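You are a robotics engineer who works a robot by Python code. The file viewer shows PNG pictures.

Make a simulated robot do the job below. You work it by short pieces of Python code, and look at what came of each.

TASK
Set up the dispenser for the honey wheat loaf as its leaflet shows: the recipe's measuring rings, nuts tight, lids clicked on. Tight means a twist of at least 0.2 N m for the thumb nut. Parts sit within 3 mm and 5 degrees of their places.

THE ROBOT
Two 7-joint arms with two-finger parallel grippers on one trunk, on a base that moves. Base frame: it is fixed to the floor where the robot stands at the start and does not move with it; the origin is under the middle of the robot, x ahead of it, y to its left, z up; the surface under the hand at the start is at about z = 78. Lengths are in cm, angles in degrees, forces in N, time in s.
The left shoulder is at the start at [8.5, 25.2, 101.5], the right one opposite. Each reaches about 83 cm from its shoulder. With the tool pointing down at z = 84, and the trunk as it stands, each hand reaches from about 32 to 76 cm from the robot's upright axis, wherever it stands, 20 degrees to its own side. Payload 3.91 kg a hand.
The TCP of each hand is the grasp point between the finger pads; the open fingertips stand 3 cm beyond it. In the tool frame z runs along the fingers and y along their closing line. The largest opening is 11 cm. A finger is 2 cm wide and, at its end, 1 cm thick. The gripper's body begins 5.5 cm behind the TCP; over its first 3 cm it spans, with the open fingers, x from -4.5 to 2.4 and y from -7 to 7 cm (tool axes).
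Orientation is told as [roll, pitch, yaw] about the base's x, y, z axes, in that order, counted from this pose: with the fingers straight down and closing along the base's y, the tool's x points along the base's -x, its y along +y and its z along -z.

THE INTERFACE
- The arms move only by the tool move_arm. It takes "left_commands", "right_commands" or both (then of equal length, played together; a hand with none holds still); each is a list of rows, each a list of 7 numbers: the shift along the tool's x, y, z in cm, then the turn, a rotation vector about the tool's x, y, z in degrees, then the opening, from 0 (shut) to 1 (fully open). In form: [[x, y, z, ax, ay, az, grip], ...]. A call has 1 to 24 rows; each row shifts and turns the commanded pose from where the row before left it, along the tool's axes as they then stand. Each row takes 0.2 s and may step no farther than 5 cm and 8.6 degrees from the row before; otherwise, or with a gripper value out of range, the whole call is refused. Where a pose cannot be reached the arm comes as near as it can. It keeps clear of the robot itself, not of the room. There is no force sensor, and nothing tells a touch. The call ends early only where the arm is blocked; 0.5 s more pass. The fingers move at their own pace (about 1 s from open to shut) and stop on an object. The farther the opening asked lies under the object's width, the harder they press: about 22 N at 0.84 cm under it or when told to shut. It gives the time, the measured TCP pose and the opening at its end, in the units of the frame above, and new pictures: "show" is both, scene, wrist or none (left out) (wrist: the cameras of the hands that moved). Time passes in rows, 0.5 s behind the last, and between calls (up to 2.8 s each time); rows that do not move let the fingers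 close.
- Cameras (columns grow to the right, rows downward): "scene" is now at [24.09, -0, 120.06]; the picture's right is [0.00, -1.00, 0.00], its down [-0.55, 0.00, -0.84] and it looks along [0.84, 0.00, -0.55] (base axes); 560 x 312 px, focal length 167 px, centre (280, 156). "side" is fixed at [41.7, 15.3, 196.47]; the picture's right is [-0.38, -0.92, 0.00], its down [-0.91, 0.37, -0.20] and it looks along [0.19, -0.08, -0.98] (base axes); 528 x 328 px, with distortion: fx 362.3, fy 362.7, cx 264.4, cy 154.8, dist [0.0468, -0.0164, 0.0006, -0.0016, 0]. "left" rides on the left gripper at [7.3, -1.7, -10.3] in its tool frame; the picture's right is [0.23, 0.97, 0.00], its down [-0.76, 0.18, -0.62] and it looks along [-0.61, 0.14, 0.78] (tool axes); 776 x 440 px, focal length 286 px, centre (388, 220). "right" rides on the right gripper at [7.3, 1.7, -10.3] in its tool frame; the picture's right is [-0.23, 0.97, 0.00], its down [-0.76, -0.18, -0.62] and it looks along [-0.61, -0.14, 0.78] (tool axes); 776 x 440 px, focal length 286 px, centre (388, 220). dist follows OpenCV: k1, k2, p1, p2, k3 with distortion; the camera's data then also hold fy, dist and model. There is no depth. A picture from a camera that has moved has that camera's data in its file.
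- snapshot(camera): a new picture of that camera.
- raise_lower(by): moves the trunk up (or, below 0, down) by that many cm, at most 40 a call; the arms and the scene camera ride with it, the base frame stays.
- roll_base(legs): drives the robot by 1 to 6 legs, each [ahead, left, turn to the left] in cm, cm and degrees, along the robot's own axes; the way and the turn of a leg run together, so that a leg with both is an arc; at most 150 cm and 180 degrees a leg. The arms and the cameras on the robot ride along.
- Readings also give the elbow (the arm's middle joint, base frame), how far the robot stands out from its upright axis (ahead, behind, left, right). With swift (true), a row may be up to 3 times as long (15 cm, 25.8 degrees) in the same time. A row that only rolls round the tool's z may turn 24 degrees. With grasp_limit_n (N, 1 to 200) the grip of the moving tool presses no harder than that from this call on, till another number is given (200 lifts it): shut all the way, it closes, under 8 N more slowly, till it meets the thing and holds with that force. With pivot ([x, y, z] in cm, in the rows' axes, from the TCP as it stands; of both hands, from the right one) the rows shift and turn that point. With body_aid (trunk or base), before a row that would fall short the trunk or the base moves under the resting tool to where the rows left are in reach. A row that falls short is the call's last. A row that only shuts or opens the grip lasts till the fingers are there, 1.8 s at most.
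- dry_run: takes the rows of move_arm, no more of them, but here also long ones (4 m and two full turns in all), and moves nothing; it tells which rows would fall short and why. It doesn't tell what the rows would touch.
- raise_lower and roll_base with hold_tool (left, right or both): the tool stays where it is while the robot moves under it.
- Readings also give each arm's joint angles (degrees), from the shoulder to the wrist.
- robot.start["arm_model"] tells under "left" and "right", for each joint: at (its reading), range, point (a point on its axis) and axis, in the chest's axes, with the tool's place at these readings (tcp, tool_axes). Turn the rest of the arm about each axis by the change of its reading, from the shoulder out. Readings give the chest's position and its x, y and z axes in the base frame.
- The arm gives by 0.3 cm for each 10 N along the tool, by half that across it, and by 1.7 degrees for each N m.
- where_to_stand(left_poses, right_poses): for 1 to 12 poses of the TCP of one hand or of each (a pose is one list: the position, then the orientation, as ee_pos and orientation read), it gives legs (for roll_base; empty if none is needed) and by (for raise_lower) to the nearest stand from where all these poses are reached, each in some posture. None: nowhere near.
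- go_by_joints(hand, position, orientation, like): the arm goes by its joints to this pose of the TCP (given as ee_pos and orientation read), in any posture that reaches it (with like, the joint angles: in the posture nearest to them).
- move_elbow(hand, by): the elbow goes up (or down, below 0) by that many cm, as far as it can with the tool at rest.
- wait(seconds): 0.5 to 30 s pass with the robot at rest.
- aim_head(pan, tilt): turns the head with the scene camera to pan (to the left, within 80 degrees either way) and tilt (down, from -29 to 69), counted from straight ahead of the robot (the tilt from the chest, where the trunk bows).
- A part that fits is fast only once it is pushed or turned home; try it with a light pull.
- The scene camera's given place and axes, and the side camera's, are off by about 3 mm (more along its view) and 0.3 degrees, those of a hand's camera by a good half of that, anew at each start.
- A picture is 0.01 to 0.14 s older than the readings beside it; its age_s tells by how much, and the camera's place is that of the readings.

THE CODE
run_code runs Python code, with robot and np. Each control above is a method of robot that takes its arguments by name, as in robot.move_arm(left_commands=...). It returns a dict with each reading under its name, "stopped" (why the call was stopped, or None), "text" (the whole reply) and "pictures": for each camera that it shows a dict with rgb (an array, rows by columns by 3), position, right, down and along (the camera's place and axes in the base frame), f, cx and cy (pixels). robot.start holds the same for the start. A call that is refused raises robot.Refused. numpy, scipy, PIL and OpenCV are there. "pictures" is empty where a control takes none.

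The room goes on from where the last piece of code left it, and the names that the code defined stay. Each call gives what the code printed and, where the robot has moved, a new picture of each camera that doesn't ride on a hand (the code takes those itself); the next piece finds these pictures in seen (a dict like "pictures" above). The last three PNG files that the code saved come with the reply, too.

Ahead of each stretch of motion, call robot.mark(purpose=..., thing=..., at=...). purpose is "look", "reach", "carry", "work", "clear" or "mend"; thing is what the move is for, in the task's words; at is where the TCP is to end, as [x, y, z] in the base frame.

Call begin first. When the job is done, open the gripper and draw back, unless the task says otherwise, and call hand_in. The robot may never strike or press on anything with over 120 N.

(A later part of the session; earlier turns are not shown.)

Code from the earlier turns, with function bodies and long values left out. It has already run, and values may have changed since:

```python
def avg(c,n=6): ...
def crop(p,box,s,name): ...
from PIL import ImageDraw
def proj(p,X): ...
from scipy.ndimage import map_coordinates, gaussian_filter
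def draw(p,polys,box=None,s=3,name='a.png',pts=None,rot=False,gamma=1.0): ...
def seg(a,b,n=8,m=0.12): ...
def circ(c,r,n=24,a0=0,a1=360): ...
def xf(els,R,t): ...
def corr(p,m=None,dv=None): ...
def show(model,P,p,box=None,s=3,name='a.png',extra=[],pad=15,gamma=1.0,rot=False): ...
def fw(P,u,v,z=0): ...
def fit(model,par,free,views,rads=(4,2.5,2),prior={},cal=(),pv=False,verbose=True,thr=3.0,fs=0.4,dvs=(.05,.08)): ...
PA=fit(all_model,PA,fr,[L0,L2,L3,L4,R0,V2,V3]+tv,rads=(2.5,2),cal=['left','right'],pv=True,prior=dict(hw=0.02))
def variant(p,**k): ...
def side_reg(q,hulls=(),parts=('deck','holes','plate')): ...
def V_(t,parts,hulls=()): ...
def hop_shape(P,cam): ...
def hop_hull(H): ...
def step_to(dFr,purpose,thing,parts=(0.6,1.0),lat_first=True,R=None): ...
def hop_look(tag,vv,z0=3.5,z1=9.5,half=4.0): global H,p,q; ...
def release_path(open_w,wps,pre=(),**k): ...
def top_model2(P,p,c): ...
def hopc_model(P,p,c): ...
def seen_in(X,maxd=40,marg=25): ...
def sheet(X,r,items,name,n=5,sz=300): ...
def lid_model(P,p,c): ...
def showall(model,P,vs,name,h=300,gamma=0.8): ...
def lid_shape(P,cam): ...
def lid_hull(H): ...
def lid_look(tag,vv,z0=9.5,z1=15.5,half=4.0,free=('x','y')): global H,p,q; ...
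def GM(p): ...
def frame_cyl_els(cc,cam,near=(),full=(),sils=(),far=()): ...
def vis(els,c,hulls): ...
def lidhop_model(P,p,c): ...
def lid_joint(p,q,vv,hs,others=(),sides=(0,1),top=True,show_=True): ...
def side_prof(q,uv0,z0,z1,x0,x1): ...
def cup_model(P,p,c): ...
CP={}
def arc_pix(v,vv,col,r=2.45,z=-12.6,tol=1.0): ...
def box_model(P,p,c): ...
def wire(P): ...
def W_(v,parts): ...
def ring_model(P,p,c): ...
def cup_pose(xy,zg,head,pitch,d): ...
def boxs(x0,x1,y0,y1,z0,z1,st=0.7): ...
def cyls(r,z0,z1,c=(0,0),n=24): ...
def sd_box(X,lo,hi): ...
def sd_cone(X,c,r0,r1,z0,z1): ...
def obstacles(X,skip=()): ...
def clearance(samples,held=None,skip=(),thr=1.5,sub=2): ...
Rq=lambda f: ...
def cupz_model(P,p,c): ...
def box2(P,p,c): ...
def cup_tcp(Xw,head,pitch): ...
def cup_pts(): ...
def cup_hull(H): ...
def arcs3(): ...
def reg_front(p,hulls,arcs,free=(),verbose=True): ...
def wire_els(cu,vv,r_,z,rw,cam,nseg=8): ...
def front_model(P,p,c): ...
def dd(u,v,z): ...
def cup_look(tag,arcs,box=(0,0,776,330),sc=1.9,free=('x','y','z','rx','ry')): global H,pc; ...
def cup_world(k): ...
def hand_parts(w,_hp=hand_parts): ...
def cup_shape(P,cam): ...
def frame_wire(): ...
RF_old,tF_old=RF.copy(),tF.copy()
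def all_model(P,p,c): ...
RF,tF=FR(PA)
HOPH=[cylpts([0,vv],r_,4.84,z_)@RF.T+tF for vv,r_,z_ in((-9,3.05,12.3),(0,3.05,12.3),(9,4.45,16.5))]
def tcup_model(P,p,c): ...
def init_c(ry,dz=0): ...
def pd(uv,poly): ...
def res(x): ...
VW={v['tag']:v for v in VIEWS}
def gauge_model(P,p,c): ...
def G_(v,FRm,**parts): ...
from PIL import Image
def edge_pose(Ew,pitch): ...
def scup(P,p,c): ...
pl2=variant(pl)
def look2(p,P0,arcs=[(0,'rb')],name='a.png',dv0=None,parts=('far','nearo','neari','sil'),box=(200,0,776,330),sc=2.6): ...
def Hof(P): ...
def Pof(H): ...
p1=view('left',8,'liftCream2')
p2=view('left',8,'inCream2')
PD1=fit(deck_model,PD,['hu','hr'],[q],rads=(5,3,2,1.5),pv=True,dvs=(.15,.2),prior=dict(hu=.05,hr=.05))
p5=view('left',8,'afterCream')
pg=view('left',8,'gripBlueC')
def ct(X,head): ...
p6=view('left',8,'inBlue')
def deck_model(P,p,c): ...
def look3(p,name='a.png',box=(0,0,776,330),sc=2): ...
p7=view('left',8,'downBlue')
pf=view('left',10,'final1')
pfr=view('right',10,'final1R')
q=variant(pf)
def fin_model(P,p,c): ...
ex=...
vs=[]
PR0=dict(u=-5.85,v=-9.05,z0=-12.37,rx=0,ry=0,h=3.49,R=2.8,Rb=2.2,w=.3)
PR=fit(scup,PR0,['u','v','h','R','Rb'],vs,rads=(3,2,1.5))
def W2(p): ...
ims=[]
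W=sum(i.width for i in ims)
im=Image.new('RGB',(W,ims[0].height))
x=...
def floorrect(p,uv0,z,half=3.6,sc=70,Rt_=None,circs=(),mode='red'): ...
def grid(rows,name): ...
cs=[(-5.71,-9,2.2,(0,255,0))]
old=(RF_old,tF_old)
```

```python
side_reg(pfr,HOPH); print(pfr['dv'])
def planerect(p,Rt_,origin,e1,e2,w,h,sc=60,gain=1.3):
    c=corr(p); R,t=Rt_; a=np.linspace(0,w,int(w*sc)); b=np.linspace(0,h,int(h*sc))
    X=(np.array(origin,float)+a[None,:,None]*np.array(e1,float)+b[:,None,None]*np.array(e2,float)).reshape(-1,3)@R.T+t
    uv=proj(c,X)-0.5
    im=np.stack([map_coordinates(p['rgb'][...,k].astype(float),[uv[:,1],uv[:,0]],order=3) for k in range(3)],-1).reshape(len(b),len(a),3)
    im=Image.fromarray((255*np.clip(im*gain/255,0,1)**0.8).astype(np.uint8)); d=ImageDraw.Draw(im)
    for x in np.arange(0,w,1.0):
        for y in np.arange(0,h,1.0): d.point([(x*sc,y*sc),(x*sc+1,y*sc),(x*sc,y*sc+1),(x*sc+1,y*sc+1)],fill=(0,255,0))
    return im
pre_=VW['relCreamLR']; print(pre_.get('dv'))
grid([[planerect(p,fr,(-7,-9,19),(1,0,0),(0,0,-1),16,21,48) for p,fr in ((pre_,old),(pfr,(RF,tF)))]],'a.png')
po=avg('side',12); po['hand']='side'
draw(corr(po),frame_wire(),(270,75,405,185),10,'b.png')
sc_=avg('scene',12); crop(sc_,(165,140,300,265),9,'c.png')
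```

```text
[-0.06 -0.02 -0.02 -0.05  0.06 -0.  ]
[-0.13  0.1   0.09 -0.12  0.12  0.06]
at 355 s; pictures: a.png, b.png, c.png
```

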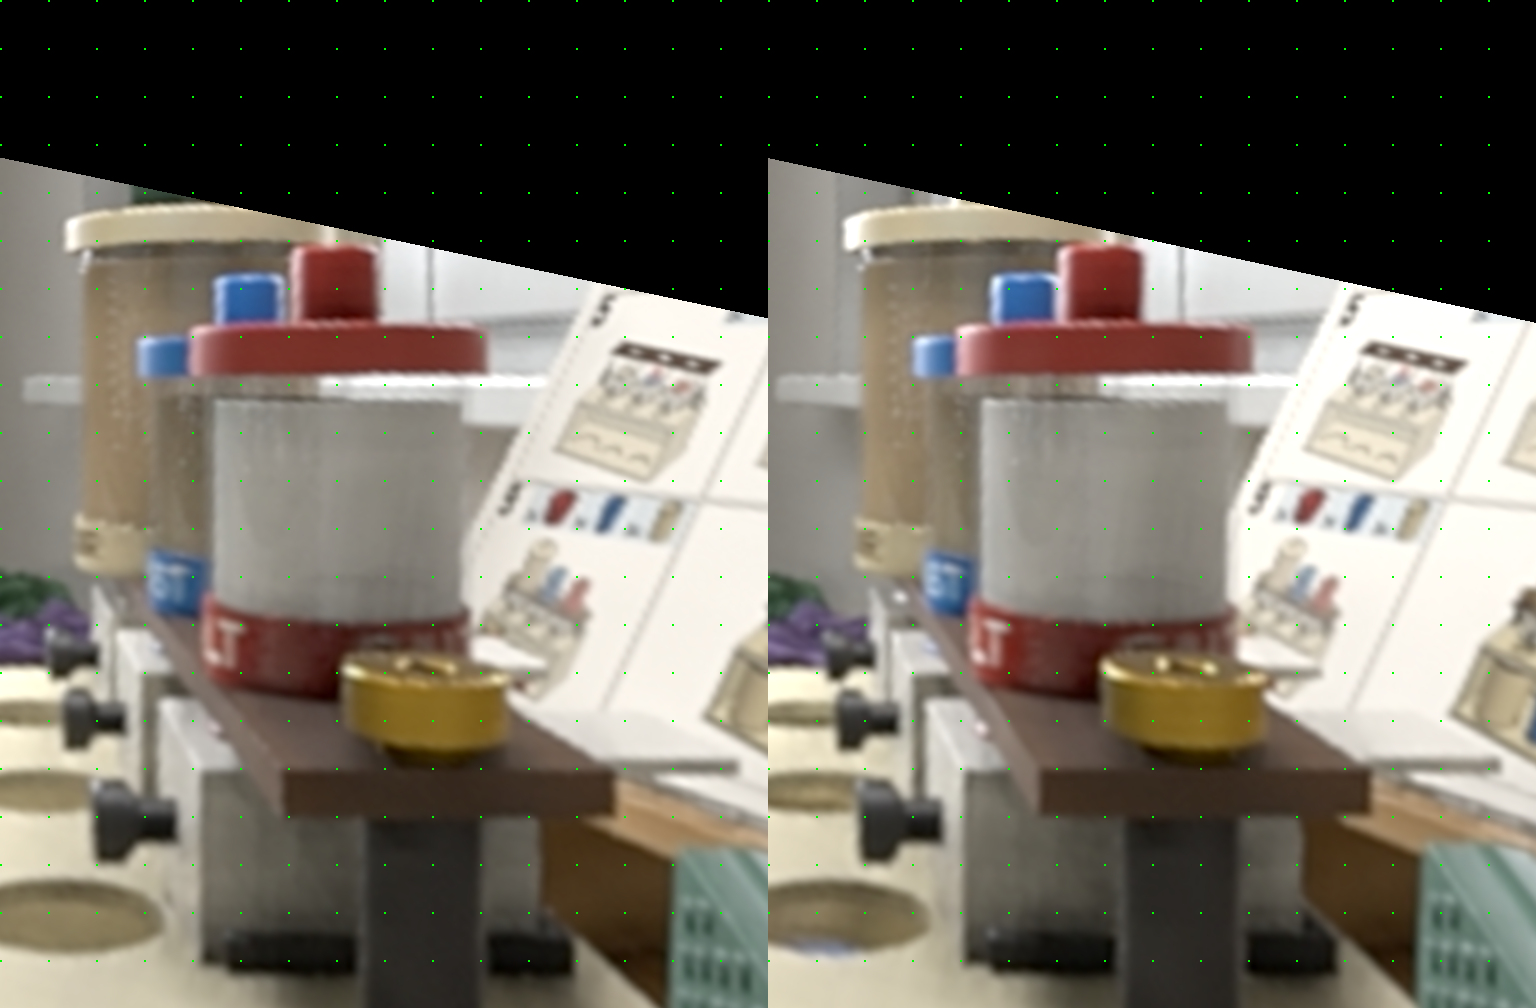

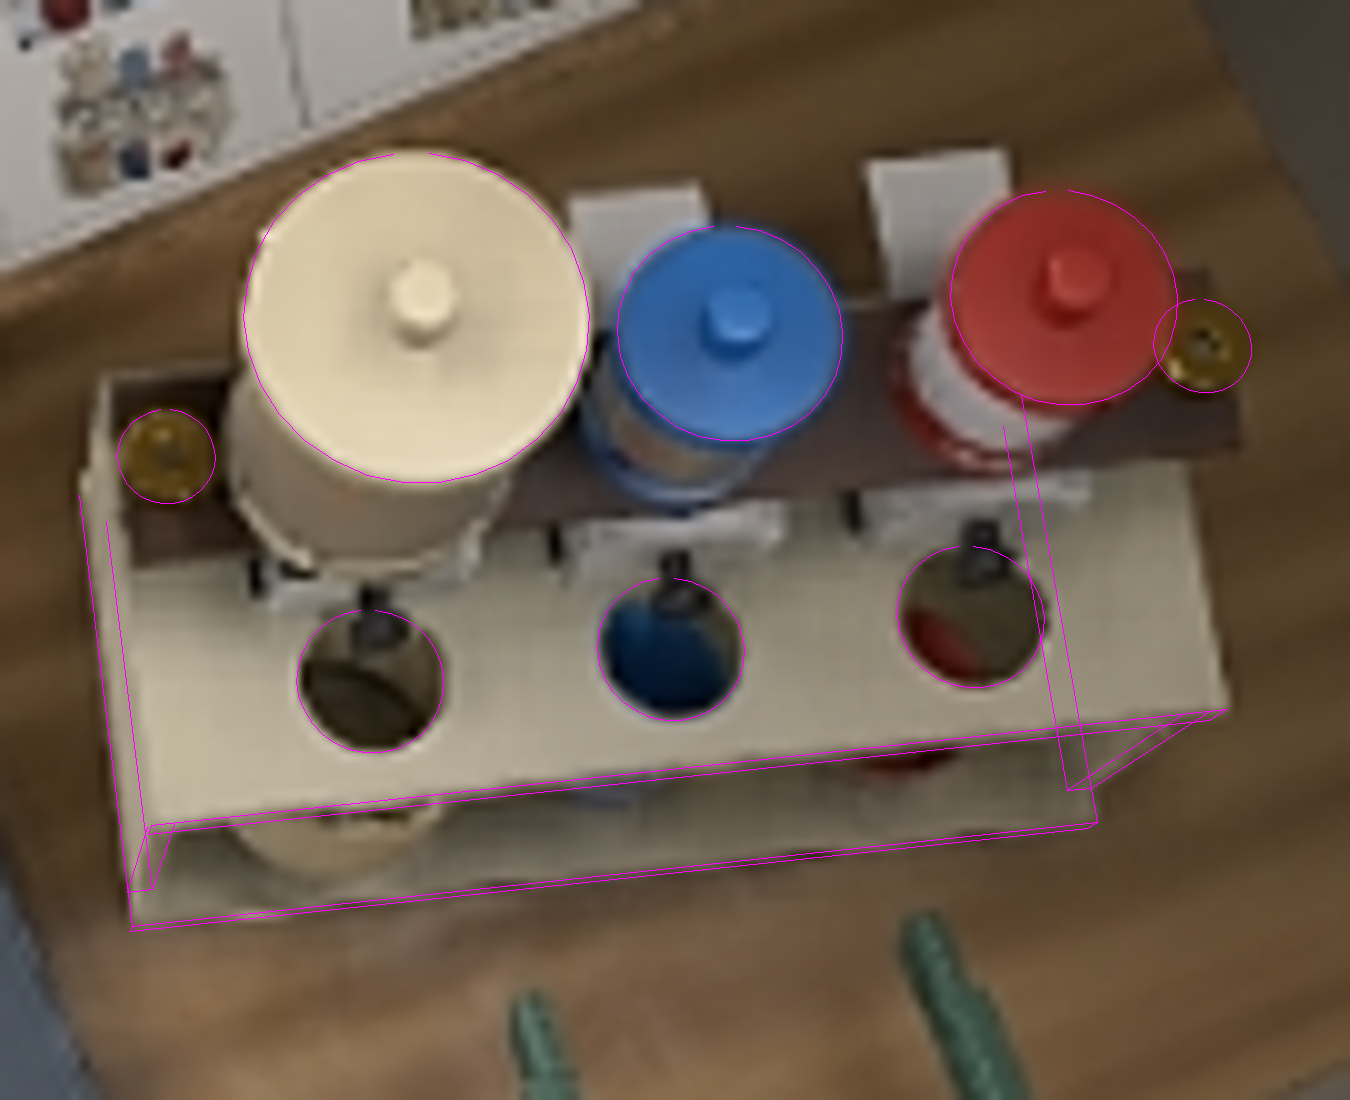

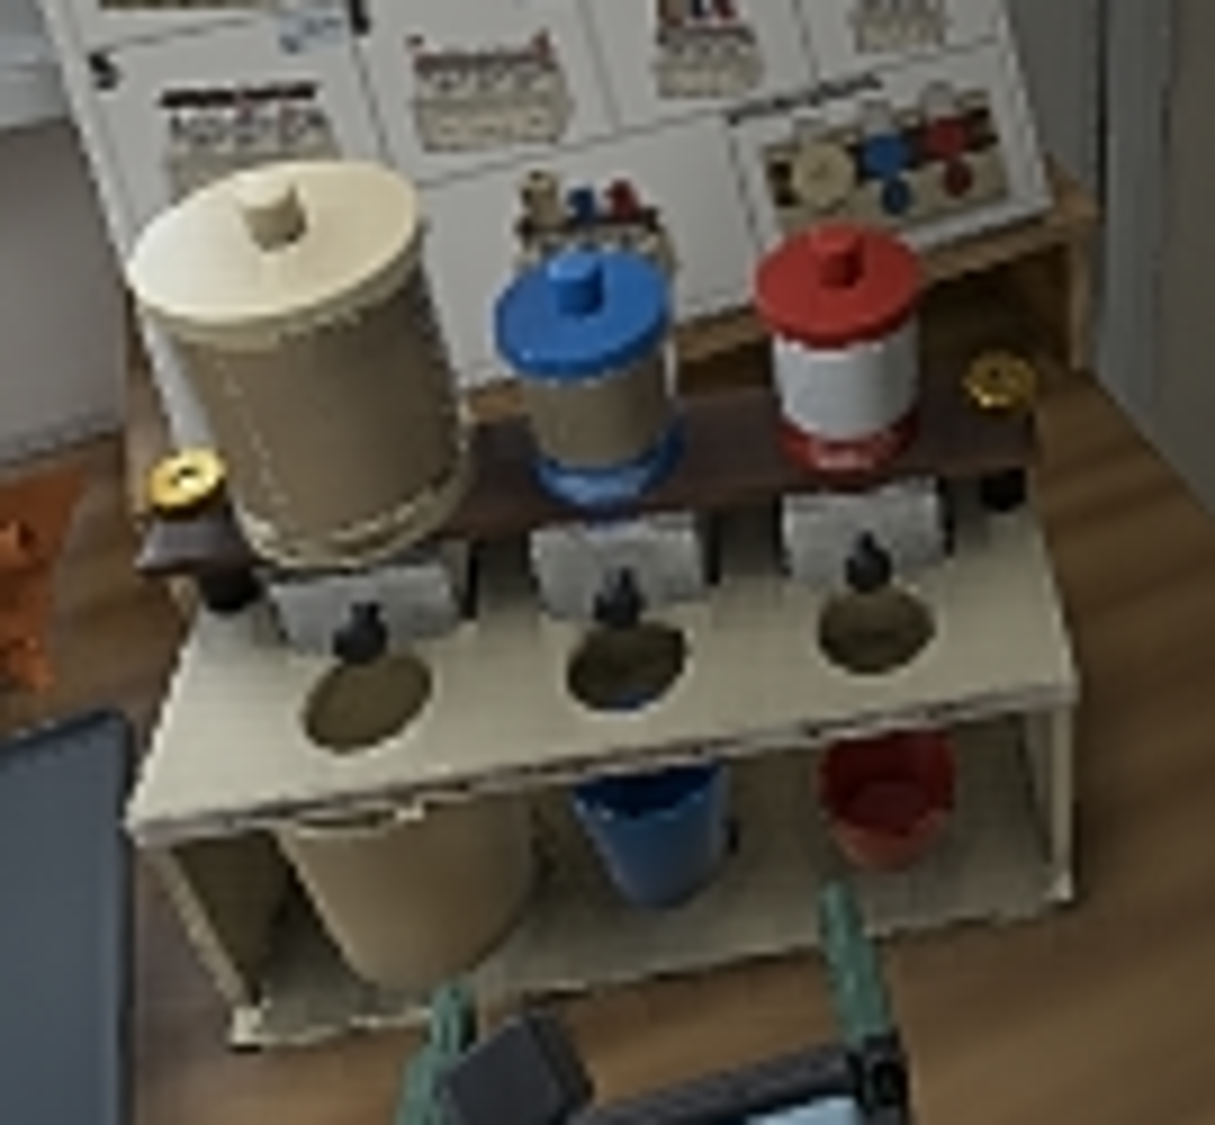

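Request:
hand_in()

```text
Handed in.
```

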